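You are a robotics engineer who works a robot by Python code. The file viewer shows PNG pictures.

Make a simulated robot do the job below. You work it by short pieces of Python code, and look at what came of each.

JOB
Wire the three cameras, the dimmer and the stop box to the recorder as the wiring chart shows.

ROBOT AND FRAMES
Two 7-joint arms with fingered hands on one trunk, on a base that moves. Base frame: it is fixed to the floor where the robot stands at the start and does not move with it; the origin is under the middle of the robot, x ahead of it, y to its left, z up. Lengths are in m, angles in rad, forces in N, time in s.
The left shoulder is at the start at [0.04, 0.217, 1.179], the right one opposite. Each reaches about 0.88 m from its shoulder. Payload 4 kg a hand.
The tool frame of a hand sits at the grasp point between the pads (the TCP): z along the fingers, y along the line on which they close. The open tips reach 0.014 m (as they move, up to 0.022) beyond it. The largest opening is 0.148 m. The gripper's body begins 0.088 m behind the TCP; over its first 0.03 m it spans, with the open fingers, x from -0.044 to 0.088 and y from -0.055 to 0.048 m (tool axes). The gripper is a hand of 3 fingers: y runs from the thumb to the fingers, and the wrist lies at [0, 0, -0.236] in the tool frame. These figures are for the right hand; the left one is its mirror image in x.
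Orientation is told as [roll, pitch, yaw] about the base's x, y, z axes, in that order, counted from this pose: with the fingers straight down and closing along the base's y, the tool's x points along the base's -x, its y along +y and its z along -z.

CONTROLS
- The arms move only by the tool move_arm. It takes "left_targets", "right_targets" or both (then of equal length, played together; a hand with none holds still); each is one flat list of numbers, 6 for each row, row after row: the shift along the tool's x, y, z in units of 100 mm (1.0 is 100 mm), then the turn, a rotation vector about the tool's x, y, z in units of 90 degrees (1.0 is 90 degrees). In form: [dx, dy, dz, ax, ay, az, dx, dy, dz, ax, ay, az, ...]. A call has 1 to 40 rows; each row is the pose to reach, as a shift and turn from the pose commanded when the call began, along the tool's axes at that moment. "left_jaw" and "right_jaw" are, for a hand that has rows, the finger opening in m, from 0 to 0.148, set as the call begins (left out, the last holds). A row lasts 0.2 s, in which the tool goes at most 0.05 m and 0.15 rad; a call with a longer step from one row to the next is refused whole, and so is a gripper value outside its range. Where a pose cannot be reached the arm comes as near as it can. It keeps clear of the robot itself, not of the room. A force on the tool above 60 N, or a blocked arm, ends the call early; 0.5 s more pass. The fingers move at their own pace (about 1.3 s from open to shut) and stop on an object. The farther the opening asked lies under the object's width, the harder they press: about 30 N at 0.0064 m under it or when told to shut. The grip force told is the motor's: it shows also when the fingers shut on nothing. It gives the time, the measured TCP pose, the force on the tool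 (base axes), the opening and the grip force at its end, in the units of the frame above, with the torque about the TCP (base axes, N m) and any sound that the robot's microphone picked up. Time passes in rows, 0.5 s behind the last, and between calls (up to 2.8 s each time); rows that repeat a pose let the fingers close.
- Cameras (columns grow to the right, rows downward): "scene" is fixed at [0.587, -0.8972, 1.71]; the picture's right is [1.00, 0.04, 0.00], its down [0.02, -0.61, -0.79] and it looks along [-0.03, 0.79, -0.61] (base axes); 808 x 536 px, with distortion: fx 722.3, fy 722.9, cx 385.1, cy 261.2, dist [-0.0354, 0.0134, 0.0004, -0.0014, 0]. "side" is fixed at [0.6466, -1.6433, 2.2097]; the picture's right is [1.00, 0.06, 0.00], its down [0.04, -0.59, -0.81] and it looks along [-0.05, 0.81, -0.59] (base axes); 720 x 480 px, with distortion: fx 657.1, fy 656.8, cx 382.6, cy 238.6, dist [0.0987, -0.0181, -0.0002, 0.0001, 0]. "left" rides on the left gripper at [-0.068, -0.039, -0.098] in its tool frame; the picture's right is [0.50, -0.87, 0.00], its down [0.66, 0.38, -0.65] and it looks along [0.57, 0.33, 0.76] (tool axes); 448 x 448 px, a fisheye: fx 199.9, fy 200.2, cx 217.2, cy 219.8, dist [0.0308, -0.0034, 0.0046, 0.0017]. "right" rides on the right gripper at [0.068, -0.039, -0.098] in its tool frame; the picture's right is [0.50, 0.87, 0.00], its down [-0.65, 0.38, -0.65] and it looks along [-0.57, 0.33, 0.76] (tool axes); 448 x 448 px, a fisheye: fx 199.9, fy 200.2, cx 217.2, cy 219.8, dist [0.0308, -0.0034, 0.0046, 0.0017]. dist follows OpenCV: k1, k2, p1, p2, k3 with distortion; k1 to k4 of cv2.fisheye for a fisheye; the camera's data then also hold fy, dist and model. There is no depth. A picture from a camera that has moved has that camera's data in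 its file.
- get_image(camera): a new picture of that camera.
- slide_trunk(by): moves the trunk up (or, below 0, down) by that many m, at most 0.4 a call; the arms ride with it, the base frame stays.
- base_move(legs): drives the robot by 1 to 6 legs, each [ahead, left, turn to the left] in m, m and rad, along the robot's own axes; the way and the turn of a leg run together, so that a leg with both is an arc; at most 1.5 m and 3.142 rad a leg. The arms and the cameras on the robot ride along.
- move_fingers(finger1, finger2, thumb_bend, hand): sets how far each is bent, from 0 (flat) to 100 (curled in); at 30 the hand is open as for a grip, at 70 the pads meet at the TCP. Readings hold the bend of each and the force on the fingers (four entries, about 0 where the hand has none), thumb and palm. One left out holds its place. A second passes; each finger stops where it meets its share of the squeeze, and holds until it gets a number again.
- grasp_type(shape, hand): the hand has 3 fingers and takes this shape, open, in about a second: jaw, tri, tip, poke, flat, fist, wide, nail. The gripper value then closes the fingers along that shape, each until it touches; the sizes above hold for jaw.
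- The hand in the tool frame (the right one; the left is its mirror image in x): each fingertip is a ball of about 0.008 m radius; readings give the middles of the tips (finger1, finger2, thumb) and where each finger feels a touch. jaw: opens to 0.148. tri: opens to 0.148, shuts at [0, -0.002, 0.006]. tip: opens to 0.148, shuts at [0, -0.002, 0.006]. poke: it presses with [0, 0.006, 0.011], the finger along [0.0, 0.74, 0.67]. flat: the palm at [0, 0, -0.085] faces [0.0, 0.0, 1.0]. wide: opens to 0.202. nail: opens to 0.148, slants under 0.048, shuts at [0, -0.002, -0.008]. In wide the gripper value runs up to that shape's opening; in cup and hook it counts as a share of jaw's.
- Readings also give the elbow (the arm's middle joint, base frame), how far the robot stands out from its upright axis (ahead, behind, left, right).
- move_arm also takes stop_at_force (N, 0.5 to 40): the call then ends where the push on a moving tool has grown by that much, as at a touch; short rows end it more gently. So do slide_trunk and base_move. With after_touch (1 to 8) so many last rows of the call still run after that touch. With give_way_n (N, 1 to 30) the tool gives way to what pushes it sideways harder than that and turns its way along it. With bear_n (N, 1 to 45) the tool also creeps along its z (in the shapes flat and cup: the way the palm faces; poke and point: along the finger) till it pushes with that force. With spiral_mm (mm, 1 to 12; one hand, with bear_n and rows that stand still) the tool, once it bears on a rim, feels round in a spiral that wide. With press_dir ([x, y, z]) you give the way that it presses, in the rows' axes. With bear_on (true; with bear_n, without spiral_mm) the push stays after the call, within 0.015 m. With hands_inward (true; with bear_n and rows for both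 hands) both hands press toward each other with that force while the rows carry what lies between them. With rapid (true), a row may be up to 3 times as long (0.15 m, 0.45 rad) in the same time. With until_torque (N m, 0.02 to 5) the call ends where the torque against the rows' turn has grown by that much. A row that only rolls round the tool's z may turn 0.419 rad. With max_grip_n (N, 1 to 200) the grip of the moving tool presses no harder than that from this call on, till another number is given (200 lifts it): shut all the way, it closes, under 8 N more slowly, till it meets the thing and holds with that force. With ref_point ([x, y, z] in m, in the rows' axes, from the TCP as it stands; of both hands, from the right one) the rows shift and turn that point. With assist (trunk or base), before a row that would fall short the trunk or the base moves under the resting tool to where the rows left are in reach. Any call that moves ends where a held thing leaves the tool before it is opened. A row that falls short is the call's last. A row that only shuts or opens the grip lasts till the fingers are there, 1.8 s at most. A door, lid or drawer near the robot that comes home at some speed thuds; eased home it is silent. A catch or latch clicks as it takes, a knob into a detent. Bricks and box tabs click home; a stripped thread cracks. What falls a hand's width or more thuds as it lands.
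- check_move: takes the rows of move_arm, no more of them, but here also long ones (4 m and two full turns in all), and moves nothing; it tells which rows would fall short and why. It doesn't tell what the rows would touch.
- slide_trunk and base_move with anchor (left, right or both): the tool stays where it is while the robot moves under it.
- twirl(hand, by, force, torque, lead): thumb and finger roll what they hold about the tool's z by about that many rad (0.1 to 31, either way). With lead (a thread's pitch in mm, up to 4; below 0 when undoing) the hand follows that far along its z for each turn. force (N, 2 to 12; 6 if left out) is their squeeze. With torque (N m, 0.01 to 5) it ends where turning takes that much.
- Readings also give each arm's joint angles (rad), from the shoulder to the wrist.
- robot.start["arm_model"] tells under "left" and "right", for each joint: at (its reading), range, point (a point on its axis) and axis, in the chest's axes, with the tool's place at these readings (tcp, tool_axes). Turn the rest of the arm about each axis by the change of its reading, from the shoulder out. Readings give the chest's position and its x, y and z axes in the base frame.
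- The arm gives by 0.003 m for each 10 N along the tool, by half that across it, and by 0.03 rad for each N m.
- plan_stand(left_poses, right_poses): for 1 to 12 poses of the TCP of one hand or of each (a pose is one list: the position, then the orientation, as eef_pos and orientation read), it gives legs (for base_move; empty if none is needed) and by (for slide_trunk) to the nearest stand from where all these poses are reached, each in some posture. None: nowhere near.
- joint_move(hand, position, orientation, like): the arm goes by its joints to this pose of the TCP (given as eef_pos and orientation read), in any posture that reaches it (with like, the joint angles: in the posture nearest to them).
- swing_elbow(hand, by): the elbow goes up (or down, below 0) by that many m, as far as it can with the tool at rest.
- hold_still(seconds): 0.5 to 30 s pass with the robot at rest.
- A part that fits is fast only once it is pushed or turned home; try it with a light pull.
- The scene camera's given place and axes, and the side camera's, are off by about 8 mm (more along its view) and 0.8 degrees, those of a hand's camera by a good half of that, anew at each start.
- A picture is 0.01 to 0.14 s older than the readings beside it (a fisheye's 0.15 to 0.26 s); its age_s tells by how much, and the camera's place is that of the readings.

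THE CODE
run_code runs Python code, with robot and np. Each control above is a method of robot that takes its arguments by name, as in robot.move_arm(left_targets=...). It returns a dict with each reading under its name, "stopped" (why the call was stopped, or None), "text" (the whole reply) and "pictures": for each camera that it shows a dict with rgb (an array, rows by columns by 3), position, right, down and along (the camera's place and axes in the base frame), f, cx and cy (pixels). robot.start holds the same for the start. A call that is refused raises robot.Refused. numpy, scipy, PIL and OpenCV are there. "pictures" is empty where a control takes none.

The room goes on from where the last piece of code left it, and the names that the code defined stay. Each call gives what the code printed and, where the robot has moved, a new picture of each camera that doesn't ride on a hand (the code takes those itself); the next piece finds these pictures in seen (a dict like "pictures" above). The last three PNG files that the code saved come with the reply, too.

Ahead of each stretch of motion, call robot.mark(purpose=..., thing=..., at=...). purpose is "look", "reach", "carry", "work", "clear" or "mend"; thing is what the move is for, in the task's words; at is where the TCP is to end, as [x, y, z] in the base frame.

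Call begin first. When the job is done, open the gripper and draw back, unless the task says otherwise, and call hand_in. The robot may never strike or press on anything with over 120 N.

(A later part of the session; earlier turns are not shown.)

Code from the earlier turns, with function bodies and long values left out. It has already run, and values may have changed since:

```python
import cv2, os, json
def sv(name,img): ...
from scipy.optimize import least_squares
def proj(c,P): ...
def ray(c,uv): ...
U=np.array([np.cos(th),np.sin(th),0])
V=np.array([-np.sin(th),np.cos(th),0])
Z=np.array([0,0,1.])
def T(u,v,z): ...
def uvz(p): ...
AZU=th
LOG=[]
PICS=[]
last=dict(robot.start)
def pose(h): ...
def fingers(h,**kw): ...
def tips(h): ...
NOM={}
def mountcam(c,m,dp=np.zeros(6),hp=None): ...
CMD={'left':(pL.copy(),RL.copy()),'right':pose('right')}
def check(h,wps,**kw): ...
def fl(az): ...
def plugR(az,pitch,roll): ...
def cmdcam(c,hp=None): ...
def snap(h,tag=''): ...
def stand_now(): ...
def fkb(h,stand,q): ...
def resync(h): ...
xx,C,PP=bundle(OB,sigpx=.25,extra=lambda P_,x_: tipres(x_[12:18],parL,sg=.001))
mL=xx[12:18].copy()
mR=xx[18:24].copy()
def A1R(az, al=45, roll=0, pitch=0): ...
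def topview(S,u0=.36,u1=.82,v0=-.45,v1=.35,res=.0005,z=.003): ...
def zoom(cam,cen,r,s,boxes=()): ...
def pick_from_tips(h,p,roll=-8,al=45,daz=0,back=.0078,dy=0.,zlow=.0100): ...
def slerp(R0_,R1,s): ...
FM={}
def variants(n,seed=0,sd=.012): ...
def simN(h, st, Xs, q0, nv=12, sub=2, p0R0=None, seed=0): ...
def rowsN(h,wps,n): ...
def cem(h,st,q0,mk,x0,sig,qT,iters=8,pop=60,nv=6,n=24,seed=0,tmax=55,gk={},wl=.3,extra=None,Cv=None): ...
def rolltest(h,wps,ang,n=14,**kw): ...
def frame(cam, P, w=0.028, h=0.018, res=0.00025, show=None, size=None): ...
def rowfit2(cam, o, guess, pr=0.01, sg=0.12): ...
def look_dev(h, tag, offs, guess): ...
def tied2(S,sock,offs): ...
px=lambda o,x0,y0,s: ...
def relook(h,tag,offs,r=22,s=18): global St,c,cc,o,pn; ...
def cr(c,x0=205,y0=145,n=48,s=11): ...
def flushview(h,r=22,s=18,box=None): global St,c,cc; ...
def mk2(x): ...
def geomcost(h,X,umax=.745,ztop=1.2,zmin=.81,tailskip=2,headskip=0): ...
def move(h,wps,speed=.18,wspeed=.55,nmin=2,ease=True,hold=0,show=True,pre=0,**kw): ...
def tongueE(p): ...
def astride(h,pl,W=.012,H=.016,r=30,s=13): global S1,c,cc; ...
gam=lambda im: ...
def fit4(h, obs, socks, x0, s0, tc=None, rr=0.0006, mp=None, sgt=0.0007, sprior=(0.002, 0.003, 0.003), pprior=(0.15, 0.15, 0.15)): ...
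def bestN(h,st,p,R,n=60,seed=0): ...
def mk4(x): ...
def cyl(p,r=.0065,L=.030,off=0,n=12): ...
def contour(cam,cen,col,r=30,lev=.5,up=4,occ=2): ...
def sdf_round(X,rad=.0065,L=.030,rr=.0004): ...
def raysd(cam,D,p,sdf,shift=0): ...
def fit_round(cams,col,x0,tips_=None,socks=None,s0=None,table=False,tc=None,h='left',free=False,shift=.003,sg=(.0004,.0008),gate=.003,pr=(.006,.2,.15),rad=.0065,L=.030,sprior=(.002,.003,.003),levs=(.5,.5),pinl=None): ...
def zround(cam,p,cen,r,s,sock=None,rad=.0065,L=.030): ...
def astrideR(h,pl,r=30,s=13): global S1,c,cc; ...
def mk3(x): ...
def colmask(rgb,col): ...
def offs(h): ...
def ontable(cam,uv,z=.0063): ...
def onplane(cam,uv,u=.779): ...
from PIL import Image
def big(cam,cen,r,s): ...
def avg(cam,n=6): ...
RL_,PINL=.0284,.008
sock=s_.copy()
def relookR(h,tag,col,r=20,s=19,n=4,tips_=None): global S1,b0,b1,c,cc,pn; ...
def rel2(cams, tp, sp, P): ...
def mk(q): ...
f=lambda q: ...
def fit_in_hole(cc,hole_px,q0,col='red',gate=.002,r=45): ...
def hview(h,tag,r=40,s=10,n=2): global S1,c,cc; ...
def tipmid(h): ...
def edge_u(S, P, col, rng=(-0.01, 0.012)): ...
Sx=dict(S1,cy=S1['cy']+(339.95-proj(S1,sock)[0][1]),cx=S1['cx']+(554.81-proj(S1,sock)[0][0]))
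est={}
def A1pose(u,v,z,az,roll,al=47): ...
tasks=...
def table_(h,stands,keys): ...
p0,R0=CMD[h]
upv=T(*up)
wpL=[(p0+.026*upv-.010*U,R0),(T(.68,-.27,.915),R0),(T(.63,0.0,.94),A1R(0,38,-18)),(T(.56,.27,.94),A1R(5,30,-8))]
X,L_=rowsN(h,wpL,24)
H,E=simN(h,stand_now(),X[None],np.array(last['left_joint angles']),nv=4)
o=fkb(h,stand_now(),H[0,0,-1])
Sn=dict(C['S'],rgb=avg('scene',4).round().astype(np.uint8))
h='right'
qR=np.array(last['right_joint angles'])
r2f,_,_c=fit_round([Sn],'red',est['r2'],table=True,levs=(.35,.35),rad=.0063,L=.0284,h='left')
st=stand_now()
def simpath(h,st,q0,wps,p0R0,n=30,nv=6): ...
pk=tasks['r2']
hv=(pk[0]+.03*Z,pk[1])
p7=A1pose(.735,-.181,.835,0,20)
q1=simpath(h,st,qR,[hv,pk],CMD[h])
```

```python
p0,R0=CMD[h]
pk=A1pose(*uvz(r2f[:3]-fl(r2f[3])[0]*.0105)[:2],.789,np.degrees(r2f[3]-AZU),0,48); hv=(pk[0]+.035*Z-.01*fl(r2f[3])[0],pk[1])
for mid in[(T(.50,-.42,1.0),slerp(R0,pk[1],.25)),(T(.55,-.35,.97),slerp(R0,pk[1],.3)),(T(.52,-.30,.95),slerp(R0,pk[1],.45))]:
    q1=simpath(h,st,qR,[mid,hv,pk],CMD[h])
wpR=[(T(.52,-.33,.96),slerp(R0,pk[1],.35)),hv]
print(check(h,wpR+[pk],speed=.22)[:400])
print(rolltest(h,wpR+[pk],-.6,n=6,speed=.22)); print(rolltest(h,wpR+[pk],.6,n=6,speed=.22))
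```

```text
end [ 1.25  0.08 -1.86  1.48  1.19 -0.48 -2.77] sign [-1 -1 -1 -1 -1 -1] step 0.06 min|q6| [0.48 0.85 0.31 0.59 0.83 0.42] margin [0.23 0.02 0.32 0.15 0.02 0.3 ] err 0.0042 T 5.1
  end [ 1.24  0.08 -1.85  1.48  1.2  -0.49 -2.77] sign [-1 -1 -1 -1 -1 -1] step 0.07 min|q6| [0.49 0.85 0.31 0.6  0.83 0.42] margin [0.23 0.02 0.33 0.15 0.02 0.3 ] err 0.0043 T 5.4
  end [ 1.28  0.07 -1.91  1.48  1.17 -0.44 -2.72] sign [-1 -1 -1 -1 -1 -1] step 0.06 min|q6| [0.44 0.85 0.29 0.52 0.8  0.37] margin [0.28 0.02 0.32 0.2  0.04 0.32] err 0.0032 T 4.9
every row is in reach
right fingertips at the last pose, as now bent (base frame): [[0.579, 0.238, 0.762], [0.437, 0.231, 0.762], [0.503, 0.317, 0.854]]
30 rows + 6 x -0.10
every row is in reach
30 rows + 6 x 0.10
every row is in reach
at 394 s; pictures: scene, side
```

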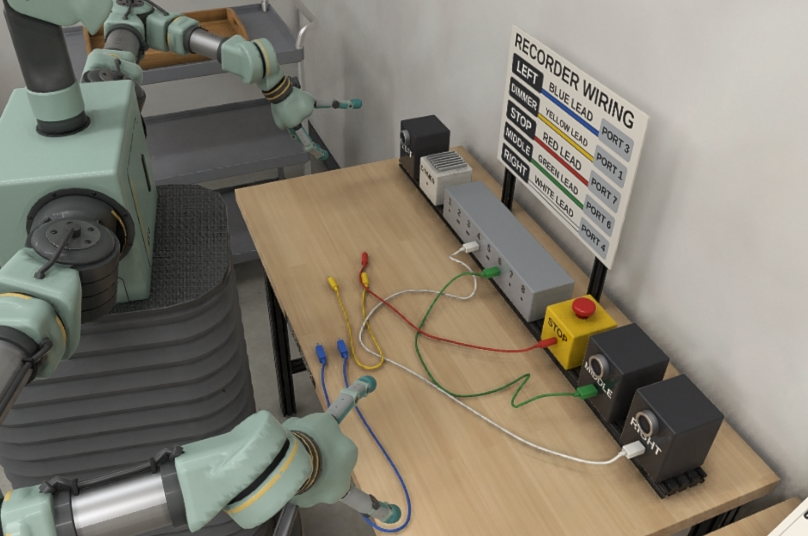

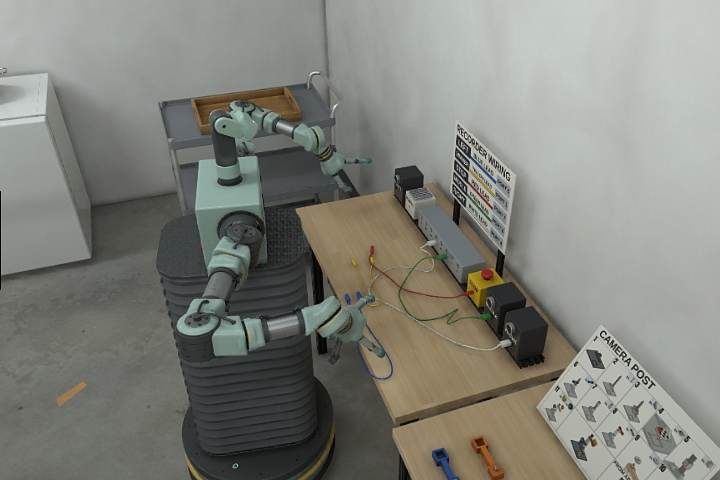

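```python
hv=(pk[0]+.028*Z-.006*fl(r2f[3])[0],pk[1]); wpR=[(T(.52,-.33,.96),slerp(R0,pk[1],.35)),(hv[0]+T(-.008,-.05,.03),slerp(R0,pk[1],.95)),hv]
robot.mark(purpose='reach',thing='red lead plug for port 7',at=[float(a) for a in hv[0]])
r=fingers(h,finger1=66,finger2=66,thumb_bend=8)
t=np.array(last['right_fingertips'])
if np.hypot(t[:2,0],t[:2,1]).max()<.03:
    r=move(h,wpR,speed=.2,hold=2,max_grip_n=14); tips(h)
    c=snap(h,'r2 hover'); cc=cmdcam(c); cc=dict(cc,rgb=avg(h,3).round().astype(np.uint8))
    im=Image.fromarray(cc['rgb']).resize((896,896),Image.LANCZOS); im.save('b.png')
    sv('a.png',zround(cc,r2f,r2f[:3],50,9,rad=.0063,L=RL_))
```

```text
bend [65.0, 65.0, 23.0] rho [0.0169 0.0161 0.1091] z [ 0.0051  0.0059 -0.01  ] ff [0.0, 0.0, 0.0, 0.0, 0.0, 0.0] w 0.104 gf 0.0 {'left_touch': [[-0.002, 0.0011, 0.0078], [0.004, 0.0028, 0.0061], None]}
t 401.0 right uvz [0.5659 0.0279 0.8252] F [0.2 0.  0.8] w 0.1069 gf 0.1 q [ 1.17  0.14 -1.65  1.58  1.23 -0.71 -2.8 ]
  rows 25 err mm [ 0.8 -1.   0.7] rot [0.001 0.    0.003]
bend [66.0, 66.0, 24.0] rho [0.0153 0.0147 0.1121] z [ 0.0058  0.0062 -0.0123] ff [0.0, 0.0, 0.1, 0.0, 0.0, 0.1] w 0.1069 gf 0.1 {'left_touch': [[-0.002, 0.0011, 0.0078], [0.004, 0.0028, 0.0061], None]}
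crop origin 183 143 scale 9 size 900
at 401 s; pictures: scene, side, b.png, a.png
```

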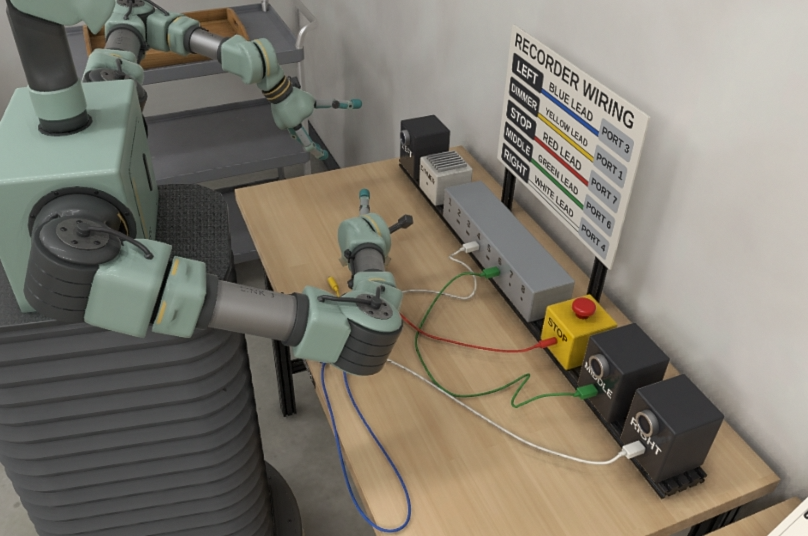

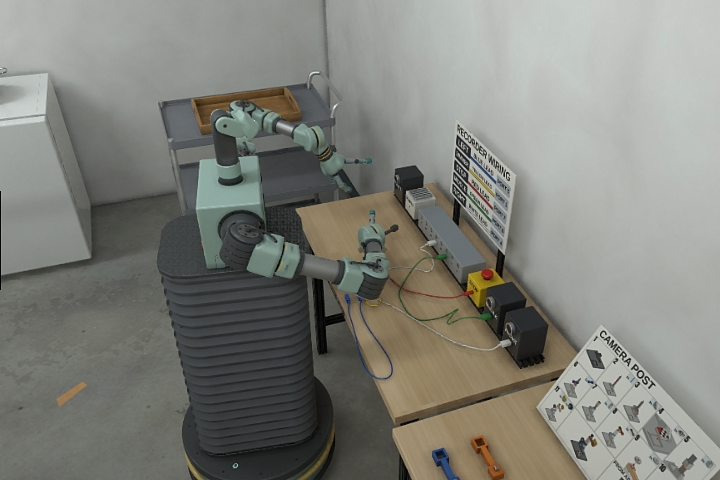

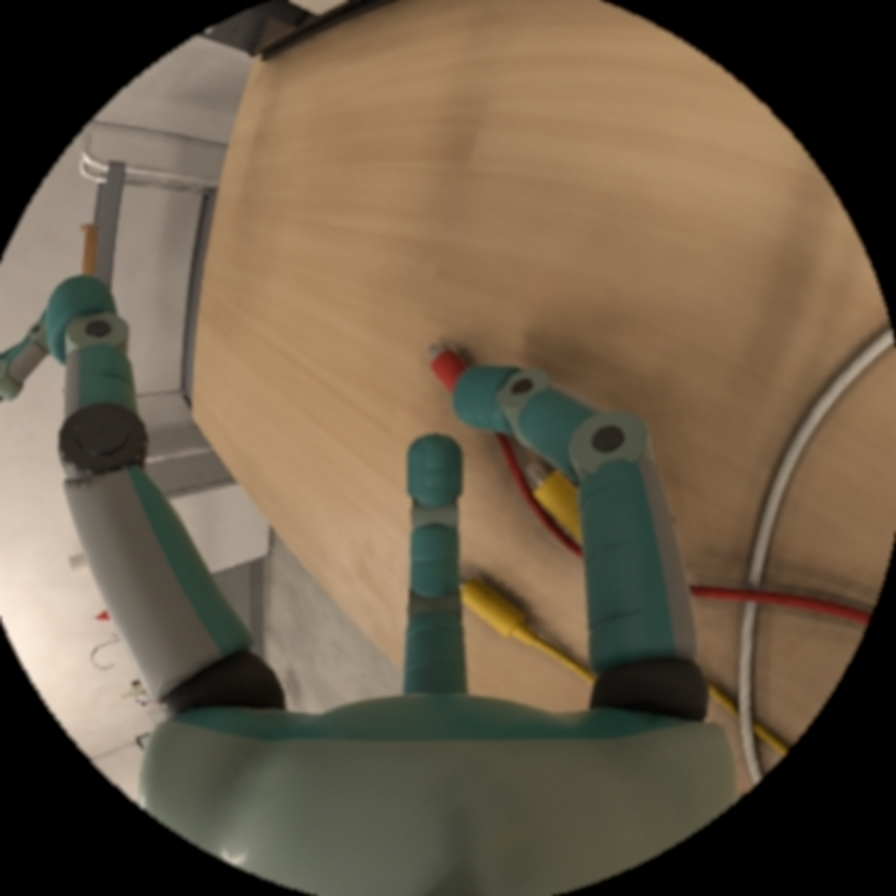

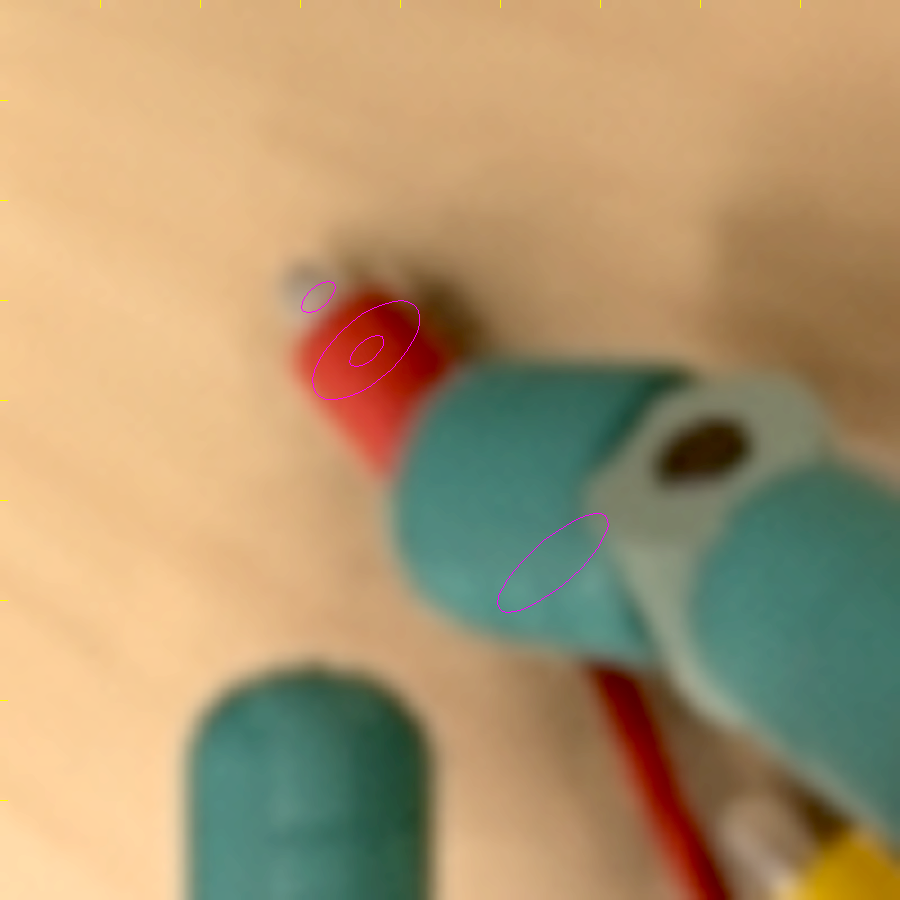

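```python
def tipov(cam,h,t,r=40,s=10):
    pt,Rt=cam['tcp'],cam['R']; W=pt+np.array(t)[:2]@Rt.T; cen=W.mean(0); im=gam(zoom(cam,cen,r,s)).copy(); uv=proj(cam,cen)[0]; o=np.array([int(round(uv[0]))-r,int(round(uv[1]))-r])
    for w in W:
        d=w-cam['position']; d/=np.linalg.norm(d); a=np.cross(d,Z); a/=np.linalg.norm(a); b=np.cross(d,a)
        cv2.polylines(im,[((proj(cam,[w+.008*(np.cos(k)*a+np.sin(k)*b) for k in np.linspace(0,6.283,40)])-o+.5)*s).astype(np.int32)],True,(255,0,255),1)
    return im
print([(i,p.get('tag')) for i,p in enumerate(PICS)][-16:])
cl=[p for p in PICS if p.get('tag')=='r1 hover'][-1]
tl=[[-.866*.0151,.00755,.006],[.866*.0151,.00755,.006]]
a=tipov(cmdcam(cl),'left',tl); b=tipov(cc,'right',tl)
sv('a.png',np.hstack([a[:,::-1],b]))
```

```text
[(151, 'r1 hover'), (152, 'g'), (153, 'g'), (154, 'stop pre'), (155, 'stop 4'), (156, 'stop in'), (157, 'stop in2'), (158, 'stop in3'), (159, 'stop rel'), (160, 'stop re'), (161, 'stop re2'), (162, 'stop p1'), (163, 'stop p2'), (164, 'stop p3'), (165, 'stop pull'), (166, 'r2 hover')]
crop origin 157 174 scale 10 size 800 
crop origin 184 173 scale 10 size 800
at 401 s; pictures: a.png
```

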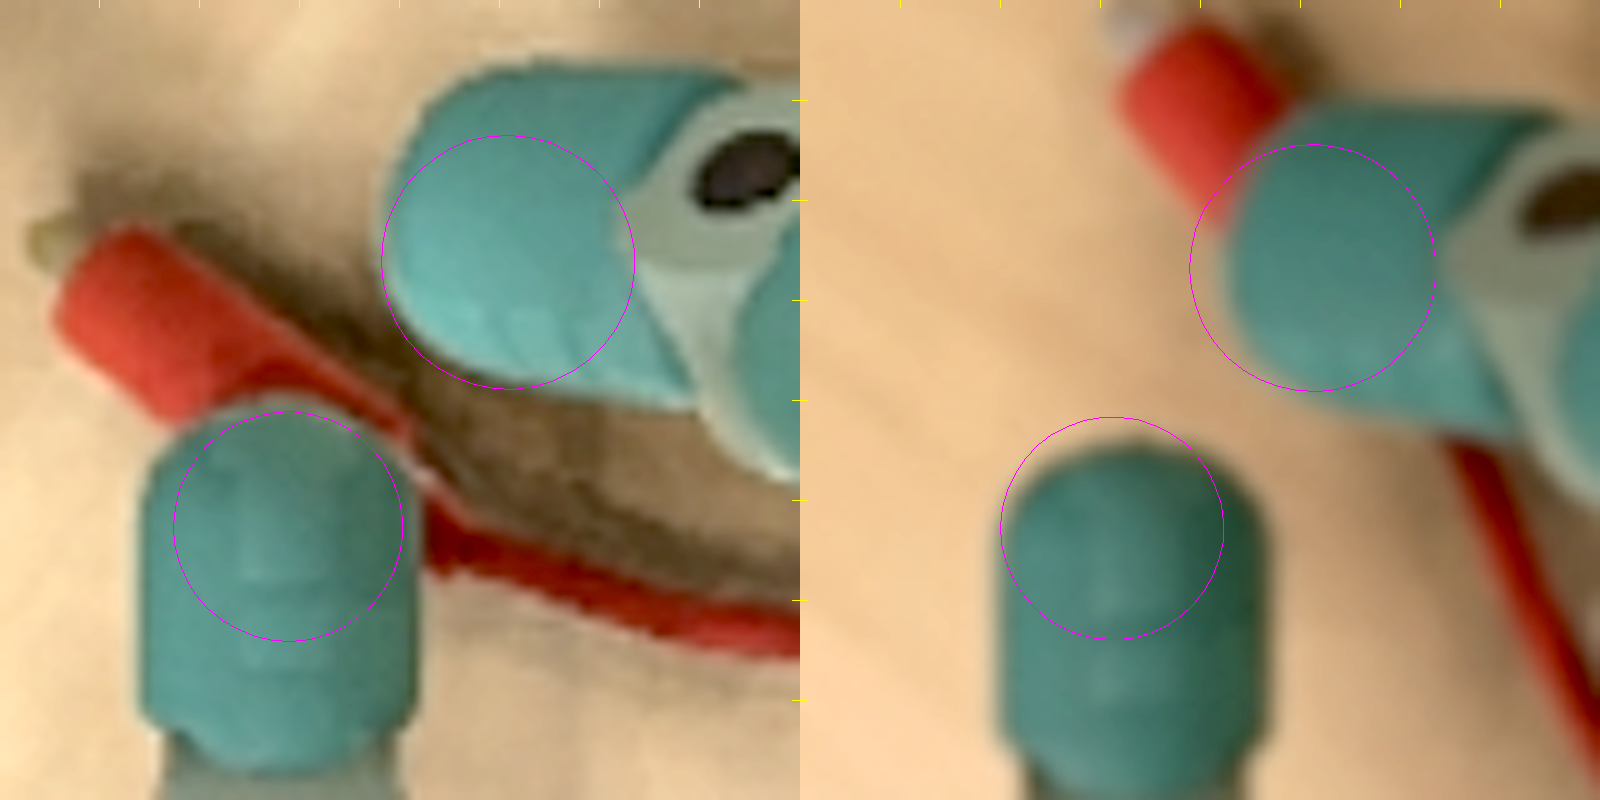

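```python
La=cl['rgb']; Ra=cc['rgb']
def up_(im,s=3): return cv2.resize(gam(im),None,fx=s,fy=s,interpolation=cv2.INTER_CUBIC)
A_=up_(La[130:400,10:400][:,::-1].copy(),4); B_=up_(Ra[130:400,20:410].copy(),4)
sv('a.png',A_); sv('b.png',B_)
print(NOM); print({k:v for k,v in cc.items() if k not in('rgb',)}.keys())
print([(i,p.get('tag'),p['hand']) for i,p in enumerate(PICS) if p['hand']=='right'])
```

```text
{'left': (array([-0.0692, -0.0399, -0.0967]), array([[ 0.4992,  0.6545,  0.5678],
       [-0.8665,  0.3783,  0.3257],
       [-0.0016, -0.6546,  0.756 ]])), 'right': (array([ 0.0689, -0.0404, -0.0961]), array([[ 0.5004, -0.654 , -0.5673],
       [ 0.8658,  0.3788,  0.327 ],
       [ 0.001 , -0.6548,  0.7558]]))}
dict_keys(['position', 'right', 'down', 'along', 'f', 'cx', 'cy', 'fy', 'dist', 'model', 'age_s', 'tag', 'hand', 'tcp', 'R', 'tips', 'cmd'])
[(1, 'start', 'right'), (3, 'stand1', 'right'), (99, 'park', 'right'), (166, 'r2 hover', 'right')]
at 401 s; pictures: a.png, b.png
```

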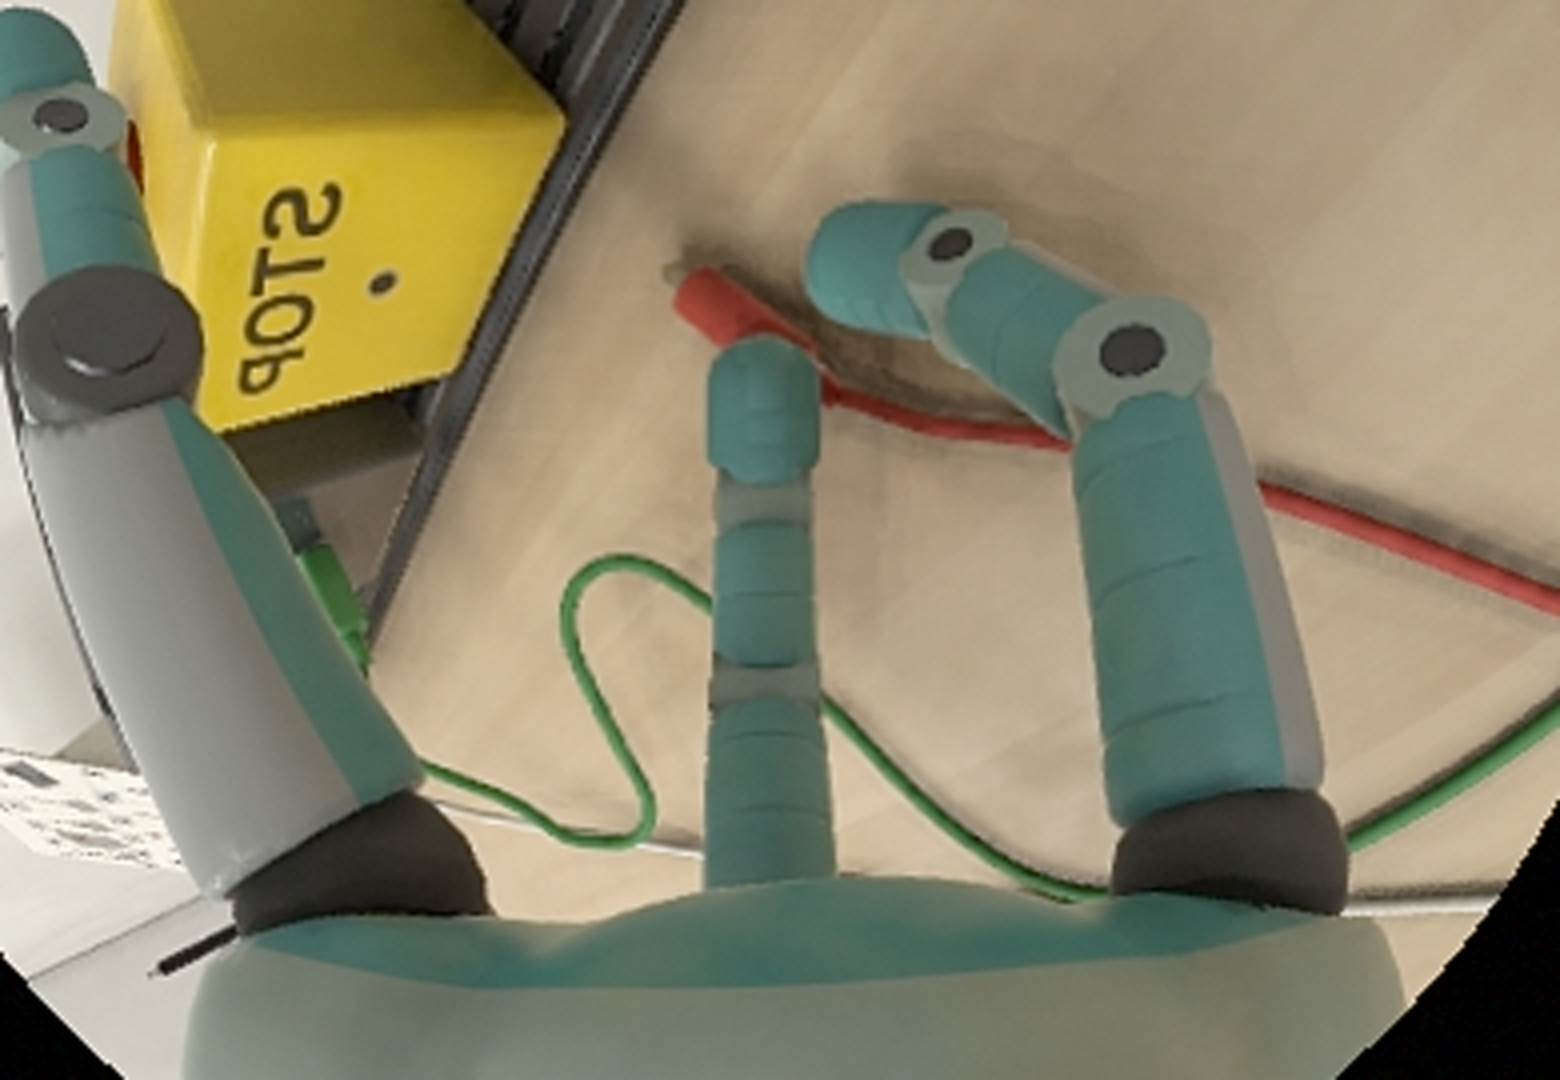

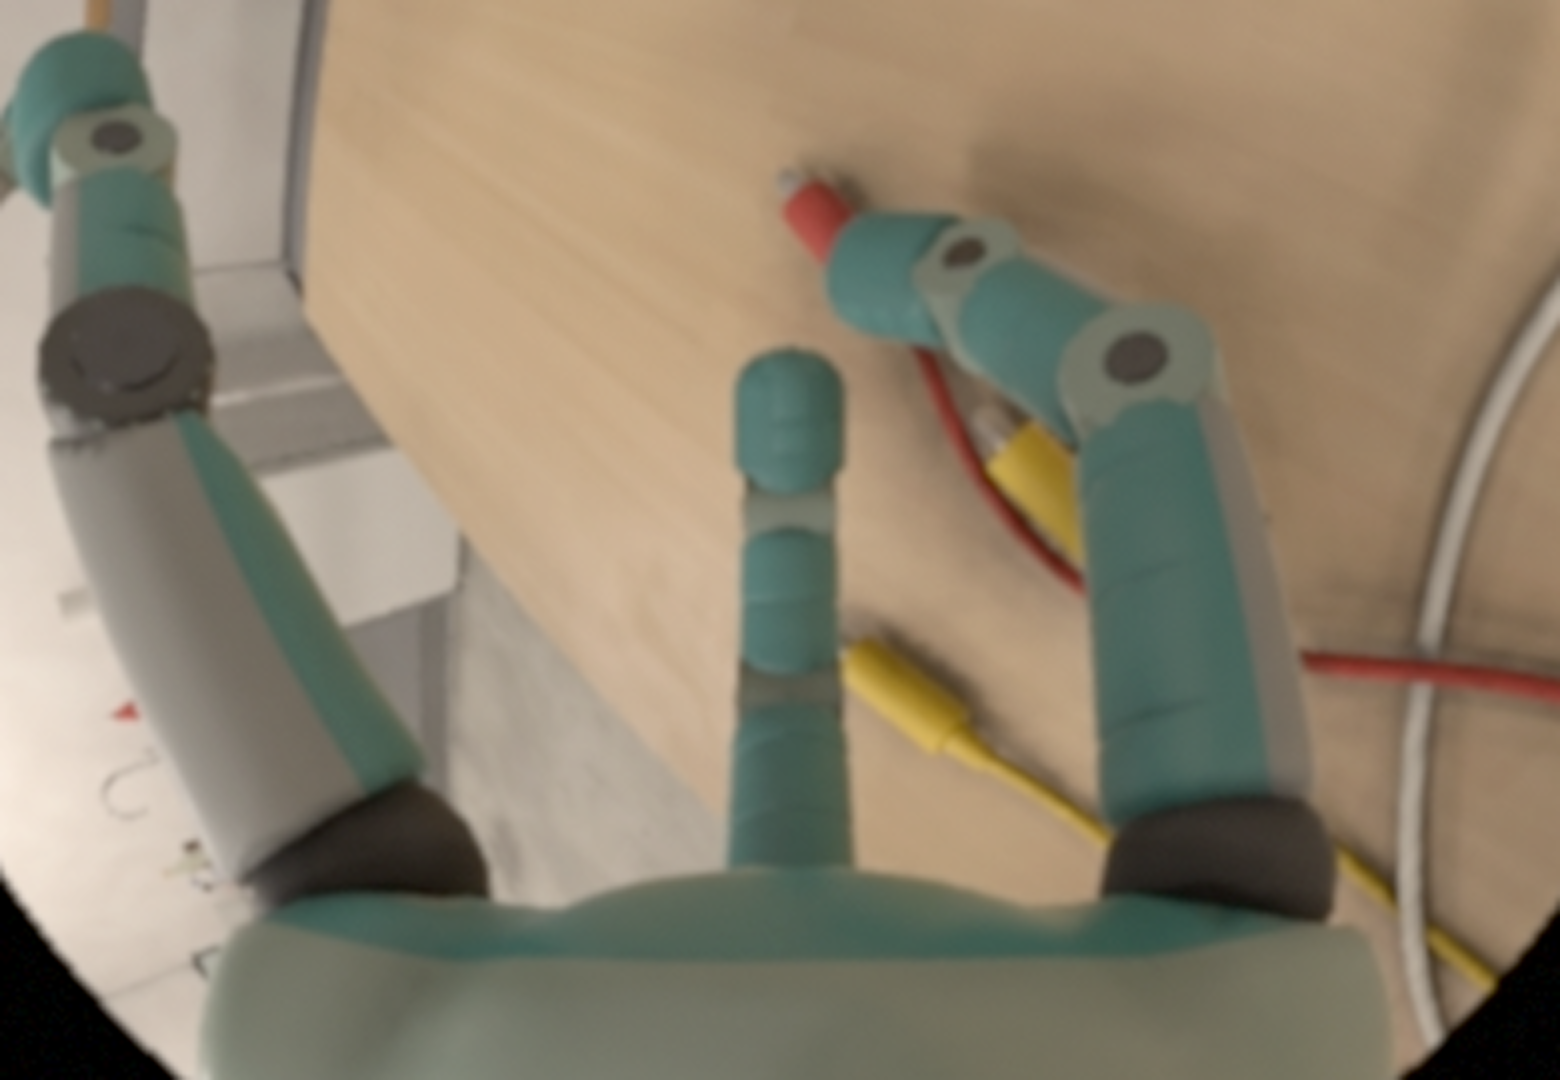

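```python
I0=(np.zeros(3),np.eye(3)); cL0=mountcam(cl,mL,hp=I0)
def pl_(X,Y): return np.array([399-(X/4-.375),130+Y/4-.375])
def pr_(X,Y): return np.array([20+X/4-.375,130+Y/4-.375])
def onpl(px_,n,d):
    r_=ray(cL0,px_[None])[0]; o=cL0['position']; return o+r_*(d-o@n)/(r_@n)
n1=np.array([-.5,-.866,0]); nth=np.array([-1.,0,0]); zt=np.array([0,0,1.])
c1=onpl(pl_(951,244),n1,.0095); c2=onpl(pl_(1132,349),n1,.0105); print('caps',c1,c2)
f2d=np.array([.866,.5,0]); rho1=c1@[-.866,.5,0]; rho2=c2@[-.866,.5,0]; print(rho1,rho2)
pts=[(c1,(963,252),.25),(c2,(1135,358),.25),(onpl(pl_(1312,790),n1,.004),(1300,798),.8),(onpl(pl_(1113,895),n1,.004),(1102,898),.8),(onpl(pl_(1340,912),n1,.004),(1326,920),.8),
 (onpl(pl_(764,502),f2d,rho1-.007),(789,510),.4),(onpl(pl_(764,682),f2d,rho2-.009),(790,690),.4),(onpl(pl_(764,336),f2d,.010),(790,349),.4),
 (onpl(pl_(408,791),nth,.004),(410,782),1.2),(onpl(pl_(495,915),nth,.004),(487,898),1.2)]
for p_,_a,_b in pts: print(p_.round(4))
Pm=np.array([p_*[-1,1,1] for p_,_a,_b in pts]); UV=np.array([pr_(*a_) for _p,a_,_b in pts]); SG=np.array([b_ for _p,_a,b_ in pts])
def fr_(m): return np.r_[((proj(mountcam(c,m,hp=I0),Pm)-UV)/SG[:,None]).ravel(),m/np.r_[[.004]*3,[.008]*3]]
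so=least_squares(fr_,mR,x_scale=.001); m1=so.x; print(m1,'sd',np.sqrt(np.diag(np.linalg.inv(so.jac.T@so.jac)))); print((proj(mountcam(c,m1,hp=I0),Pm)-UV).round(1).tolist())
for m_ in(mR,m1):
    cx_=dict(mountcam(c,m_,hp=CMD[h]),rgb=cc['rgb'])
    for k_,col in(('r2','red'),('y1','yellow')):
        pp_,_,_c=fit_round([cx_],col,est[k_],table=True,levs=(.35,.35),rad=.0063,L=.0284,h=h); print('   ',k_,(uvz(pp_[:3]-est[k_][:3])*1e3).round(1))
```

```text
caps [-0.0322  0.0076 -0.0087] [-0.0446  0.0137 -0.0393]
0.03168825377435474 0.0454915308265385
[-0.0322  0.0076 -0.0087]
[-0.0446  0.0137 -0.0393]
[-0.0415  0.0193 -0.0834]
[-0.027   0.011  -0.0865]
[-0.0409  0.019  -0.093 ]
[ 0.0217  0.0119 -0.0121]
[ 0.0319  0.0177 -0.0393]
[0.0089 0.0046 0.0135]
[-0.004  -0.0367 -0.0789]
[-0.004  -0.0287 -0.0867]
[ 0.0007 -0.0003 -0.0016  0.0062  0.0108 -0.0012] sd [0.0002 0.0003 0.0002 0.0026 0.002  0.003 ]
[[0.3, 0.5], [-0.4, -0.3], [0.8, 0.2], [-0.4, 0.6], [0.7, 0.6], [0.1, 0.0], [-0.4, -0.6], [0.1, -0.7], [0.4, 0.3], [1.3, 1.5]]
centre [0.5718 0.0477 0.7856] az 70.3 pitch -0.0 rad 6.30 L 28.4 pts [72] rms 0.28 sd [0.6 0.6 0.9] [2.2 1. ] shift []
    r2 [1.  3.4 0.4]
centre [ 0.4901 -0.0064  0.7912] az 90.4 pitch -1.1 rad 6.30 L 28.4 pts [167] rms 0.53 sd [1.3 0.2 1.3] [1.5 1.5] shift []
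    y1 [ 4.6 -1.   5.6]
centre [0.5723 0.0505 0.7855] az 70.0 pitch -0.0 rad 6.30 L 28.4 pts [50] rms 0.32 sd [0.7 0.9 0.9] [2.7 1.1] shift []
    r2 [1.5 6.3 0.4]
centre [ 0.4901 -0.0023  0.79  ] az 89.4 pitch -0.3 rad 6.30 L 28.4 pts [163] rms 0.45 sd [1.  0.2 1. ] [1.2 1.1] shift []
    y1 [4.6 3.1 4.4]
at 401 s; pictures: none, as the robot has not moved
```

```python
mR=m1.copy(); cc=dict(cmdcam(c),rgb=cc['rgb'])
r2h,_,_c=fit_round([cc,Sn],'red',est['r2']+np.r_[.004*V,0,0,0],table=True,levs=(.35,.35),rad=.0063,L=.0284,h=h)
last['right_fingertips']=[[.866*.0151,.00755,.006],[-.866*.0151,.00755,.006],last['right_fingertips'][2]]
pk=pick_from_tips(h,r2h,roll=0,al=48,back=-.0045,zlow=.0098)
print(uvz(pk[0]-CMD[h][0])*1e3)
mid=pk[0]+.012*Z
robot.mark(purpose='reach',thing='red lead plug for port 7',at=[float(a) for a in pk[0]])
r=move(h,[(mid,pk[1]),pk],speed=.035,wspeed=.3,hold=2); 
def tips(h):
    t=np.array(last[h+'_fingertips'])
    print('bend',last[h+'_bend'],'rho',np.hypot(t[:,0],t[:,1]).round(4),'z',t[:,2],'ff',last[h+'_finger forces'],'sep %.1f'%(np.linalg.norm(t[0]-t[1])*1e3),'touch',LOG[-1].get(h+'_touch'))
def offs(h):
    t=np.array(last[h+'_fingertips'])[:2]; tc=(LOG[-1].get(h+'_touch') or [None]*3)[:2]
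    if None in tc: print('touch',tc); return
    d=(np.mean(tc,0)-t.mean(0))*1000; print('tips',(t*1000).round(1).tolist(),'touch-centre',d.round(1),'below axis %.1f'%(d[1]*.72+d[2]*.69),'F',uvz(last[h+'_contact_force']).round(1))
def astrideR(h,pl,r=36,s=12,n=3):
    global c,cc
    c=snap(h,'g'); cc=cmdcam(c); cc=dict(cc,rgb=avg(h,n).round().astype(np.uint8))
    t=np.array(last[h+'_fingertips']); pt,Rt=pose(h); R=plugR(*pl[3:6]); print('tips in plug frame (measured)',(((pt+t@Rt.T)-pl[:3])@R*1000).round(1).tolist(),'tip z',(pt+t@Rt.T)[:2,2])
    sv('a.png',zround(cc,pl,pl[:3]-.008*R[:,0],r,s,rad=.0063,L=RL_))
tips(h); astrideR(h,r2h)
```

```text
centre [0.5724 0.0512 0.7854] az 69.9 pitch -0.1 rad 6.30 L 28.4 pts [72, 60] rms 0.28 sd [0.6 0.6 0.9] [1.4 1. ] shift [ 1.1 -1.6 -3.1]
[  3.5831  12.313  -26.3373]
t 402.9 right uvz [0.5682 0.0396 0.7985] F [0.7 0.6 1.2] w 0.1075 gf 0.8 q [ 1.12  0.09 -1.65  1.48  1.22 -0.67 -2.88]
  rows 7 err mm [-0.6 -1.6  0.4] rot [ 0.001  0.    -0.003]
bend [66.0, 66.0, 24.0] rho [0.0159 0.0147 0.1121] z [ 0.0062  0.0062 -0.0123] ff [0.6, 1.0, 0.1, 0.0, 0.0, 0.0] sep 26.8 touch [[0.009, 0.0114, 0.0084], [-0.0113, 0.0124, 0.0092], None]
tips in plug frame (measured) [[-12.8, -14.1, 3.5], [-12.7, 12.7, 3.4], [53.2, -0.3, 104.8]] tip z [0.7889 0.7888]
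crop origin 192 176 scale 12 size 864
at 403 s; pictures: scene, side, a.png
```

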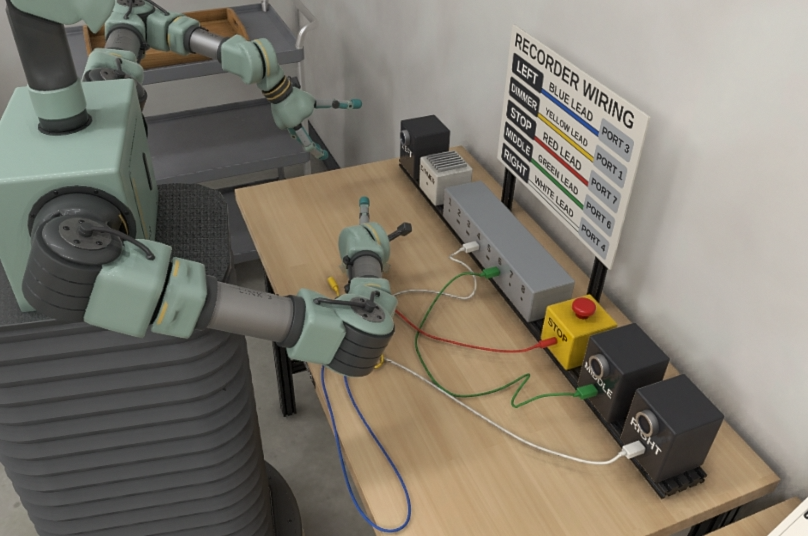

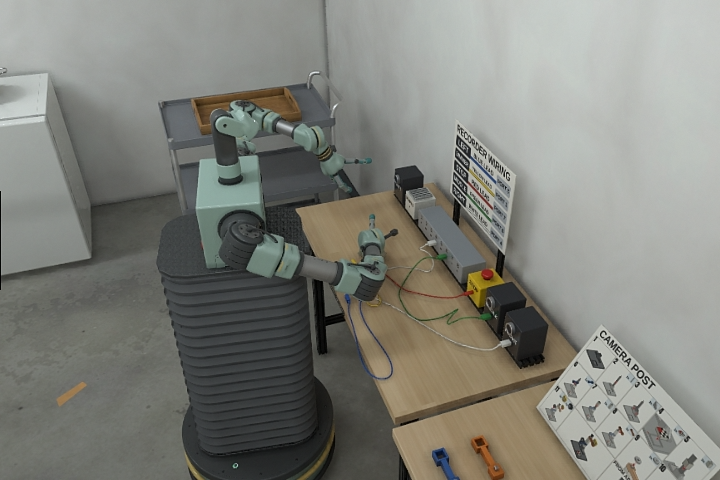

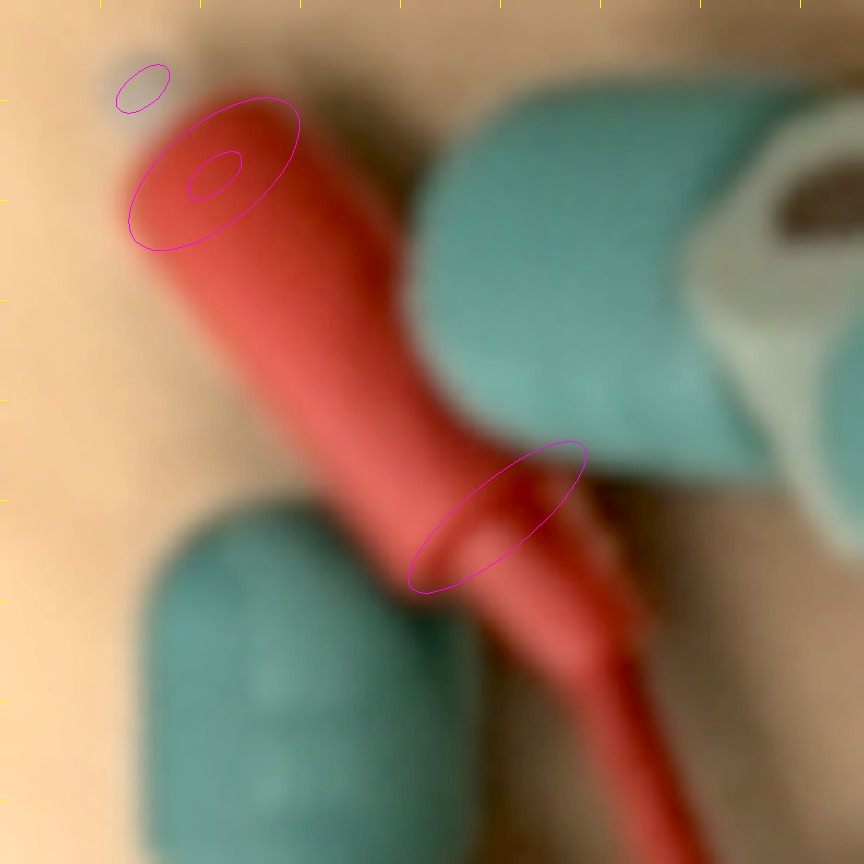

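```python
p0,R0=CMD[h]; f_,l_=fl(r2h[3])
r=move(h,[(p0+.002*f_+.0006*Z,R0)],speed=.01); tips(h)
if max(last['right_finger forces'][:2])<.7:
    r=fingers(h,finger1=69,finger2=69); offs(h)
astrideR(h,r2h)
```

```text
t 403.8 right uvz [0.5702 0.0431 0.7978] F [-0.3 -0.2  0.1] w 0.1069 gf 0.1 q [ 1.12  0.09 -1.65  1.48  1.23 -0.67 -2.88]
  rows 2 err mm [ 0.7 -0.  -0.9] rot [ 0.001  0.    -0.003]
bend [66.0, 66.0, 24.0] rho [0.0153 0.0145 0.1121] z [ 0.0054  0.0058 -0.0123] ff [0.8, 1.0, 0.0, 0.0, 0.0, 0.1] sep 25.4 touch [[0.0072, 0.009, 0.0067], [-0.0064, 0.0077, 0.0066], None]
tips in plug frame (measured) [[-10.3, -13.2, 2.3], [-8.6, 12.1, 3.5], [57.2, -1.0, 104.1]] tip z [0.7876 0.7889]
crop origin 194 178 scale 12 size 864
at 404 s; pictures: scene, side, a.png
```

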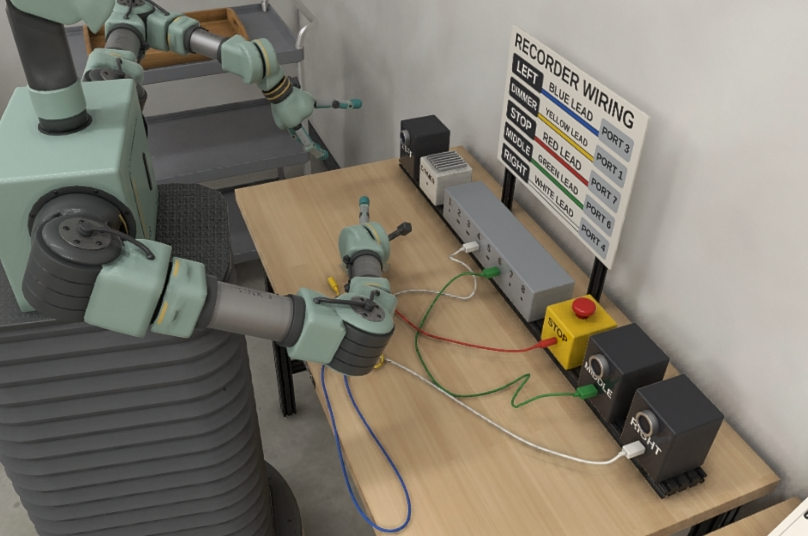

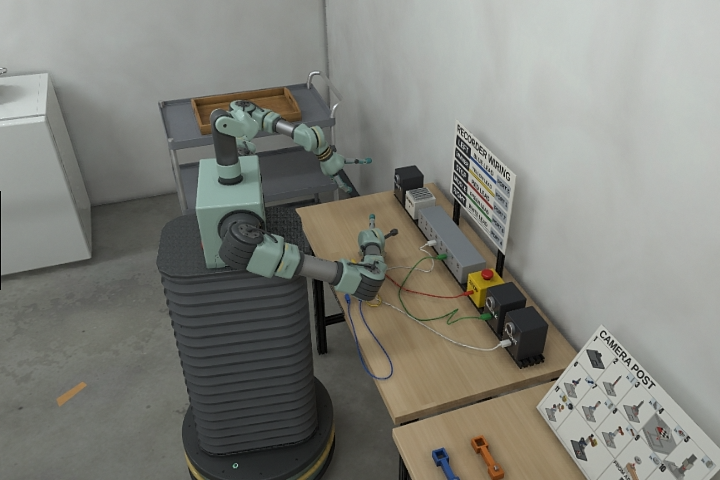

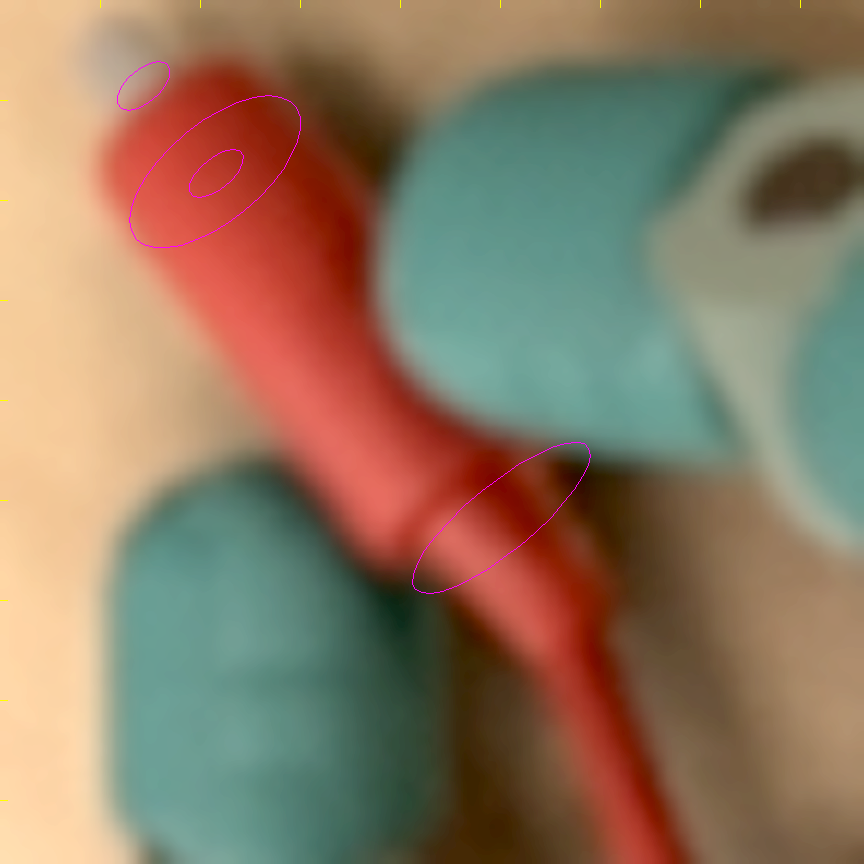

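```python
tc=last['right_touch'][:2]
pp,_,cs=fit_round([cc],'red',r2h+np.r_[.003*f_,0,0,0],table=True,tc=tc,levs=(.35,.35),rad=.0063,L=.0284,h=h)
pt,Rt=CMD[h]; R=plugR(*pp[3:]); print('touch',((pt+np.array(tc)@Rt.T-pp[:3])@R*1e3).round(1).tolist(),'tips',((pt+np.array(last['right_fingertips'])[:2]@Rt.T-pp[:3])@R*1e3).round(1).tolist())
sv('a.png',zround(cs[0],pp,pp[:3]-.008*R[:,0],36,12,rad=.0063,L=RL_))
```

```text
centre [0.5743 0.0521 0.7883] az 67.8 pitch 0.2 rad 6.30 L 28.4 pts [153] rms 0.43 sd [0.5 0.5 0.8] [0.9 1.1] shift []
touch [[-11.0, -6.1, -0.7], [-10.7, 7.5, 0.3]] tips [[-11.6, -11.4, 0.3], [-10.9, 13.9, 1.5]]
crop origin 191 176 scale 12 size 864
at 404 s; pictures: a.png
```

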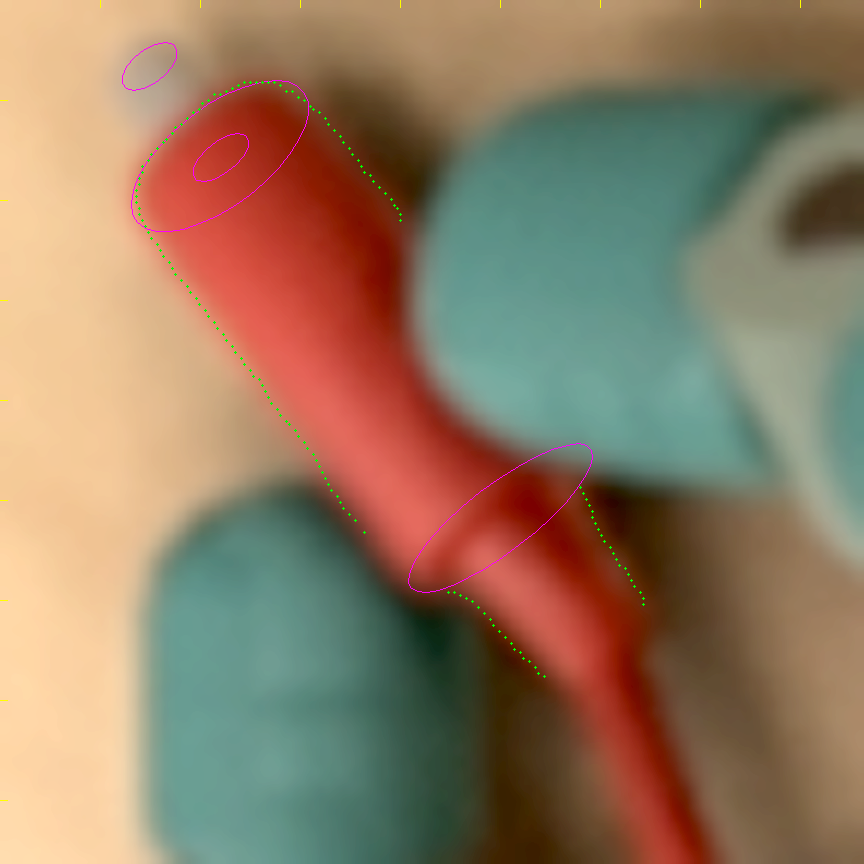

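```python
r=fingers(h,finger1=69,finger2=69); offs(h)
astrideR(h,pp)
tc=last['right_touch'][:2]
pp,_,cs=fit_round([cc],'red',pp+np.r_[.002*f_,0,0,0],table=False,tc=tc,levs=(.45,.35),rad=.0063,L=.0284,h=h)
pt,Rt=CMD[h]; R=plugR(*pp[3:]); print('touch',((pt+np.array(tc)@Rt.T-pp[:3])@R*1e3).round(1).tolist(),'tips',((pt+np.array(last['right_fingertips'])[:2]@Rt.T-pp[:3])@R*1e3).round(1).tolist())
sv('a.png',zround(cs[0],pp,pp[:3]-.008*R[:,0],36,12,rad=.0063,L=RL_))
```

```text
bend [66.0, 67.0, 24.0] rho [0.0144 0.0123 0.1121] z [ 0.0075  0.008  -0.0123] ff [5.2, 4.2, 0.1, 0.0, 0.0, 0.0] sep 24.0 touch [[0.0075, 0.0067, 0.0107], [-0.006, 0.0054, 0.0085], None]
tips [[13.1, 6.0, 7.5], [-10.9, 5.8, 8.0]] touch-centre [-0.4  0.1  1.9] below axis 1.4 F [0.8 0.5 0.6]
tips in plug frame (measured) [[-8.9, -13.5, 1.4], [-9.2, 10.5, 1.3], [55.2, 1.7, 102.3]] tip z [0.7897 0.7895]
crop origin 191 176 scale 12 size 864 
centre [0.575  0.0554 0.7863] az 70.1 pitch -3.4 rad 6.30 L 28.4 pts [165] rms 0.36 sd [0.5 0.5 0.8] [1.1 1.6] shift []
touch [[-10.0, -6.5, -0.3], [-10.9, 7.0, 2.1]] tips [[-12.1, -12.1, 2.2], [-11.5, 11.9, 2.1]]
crop origin 189 172 scale 12 size 864
at 405 s; pictures: scene, side, a.png
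```

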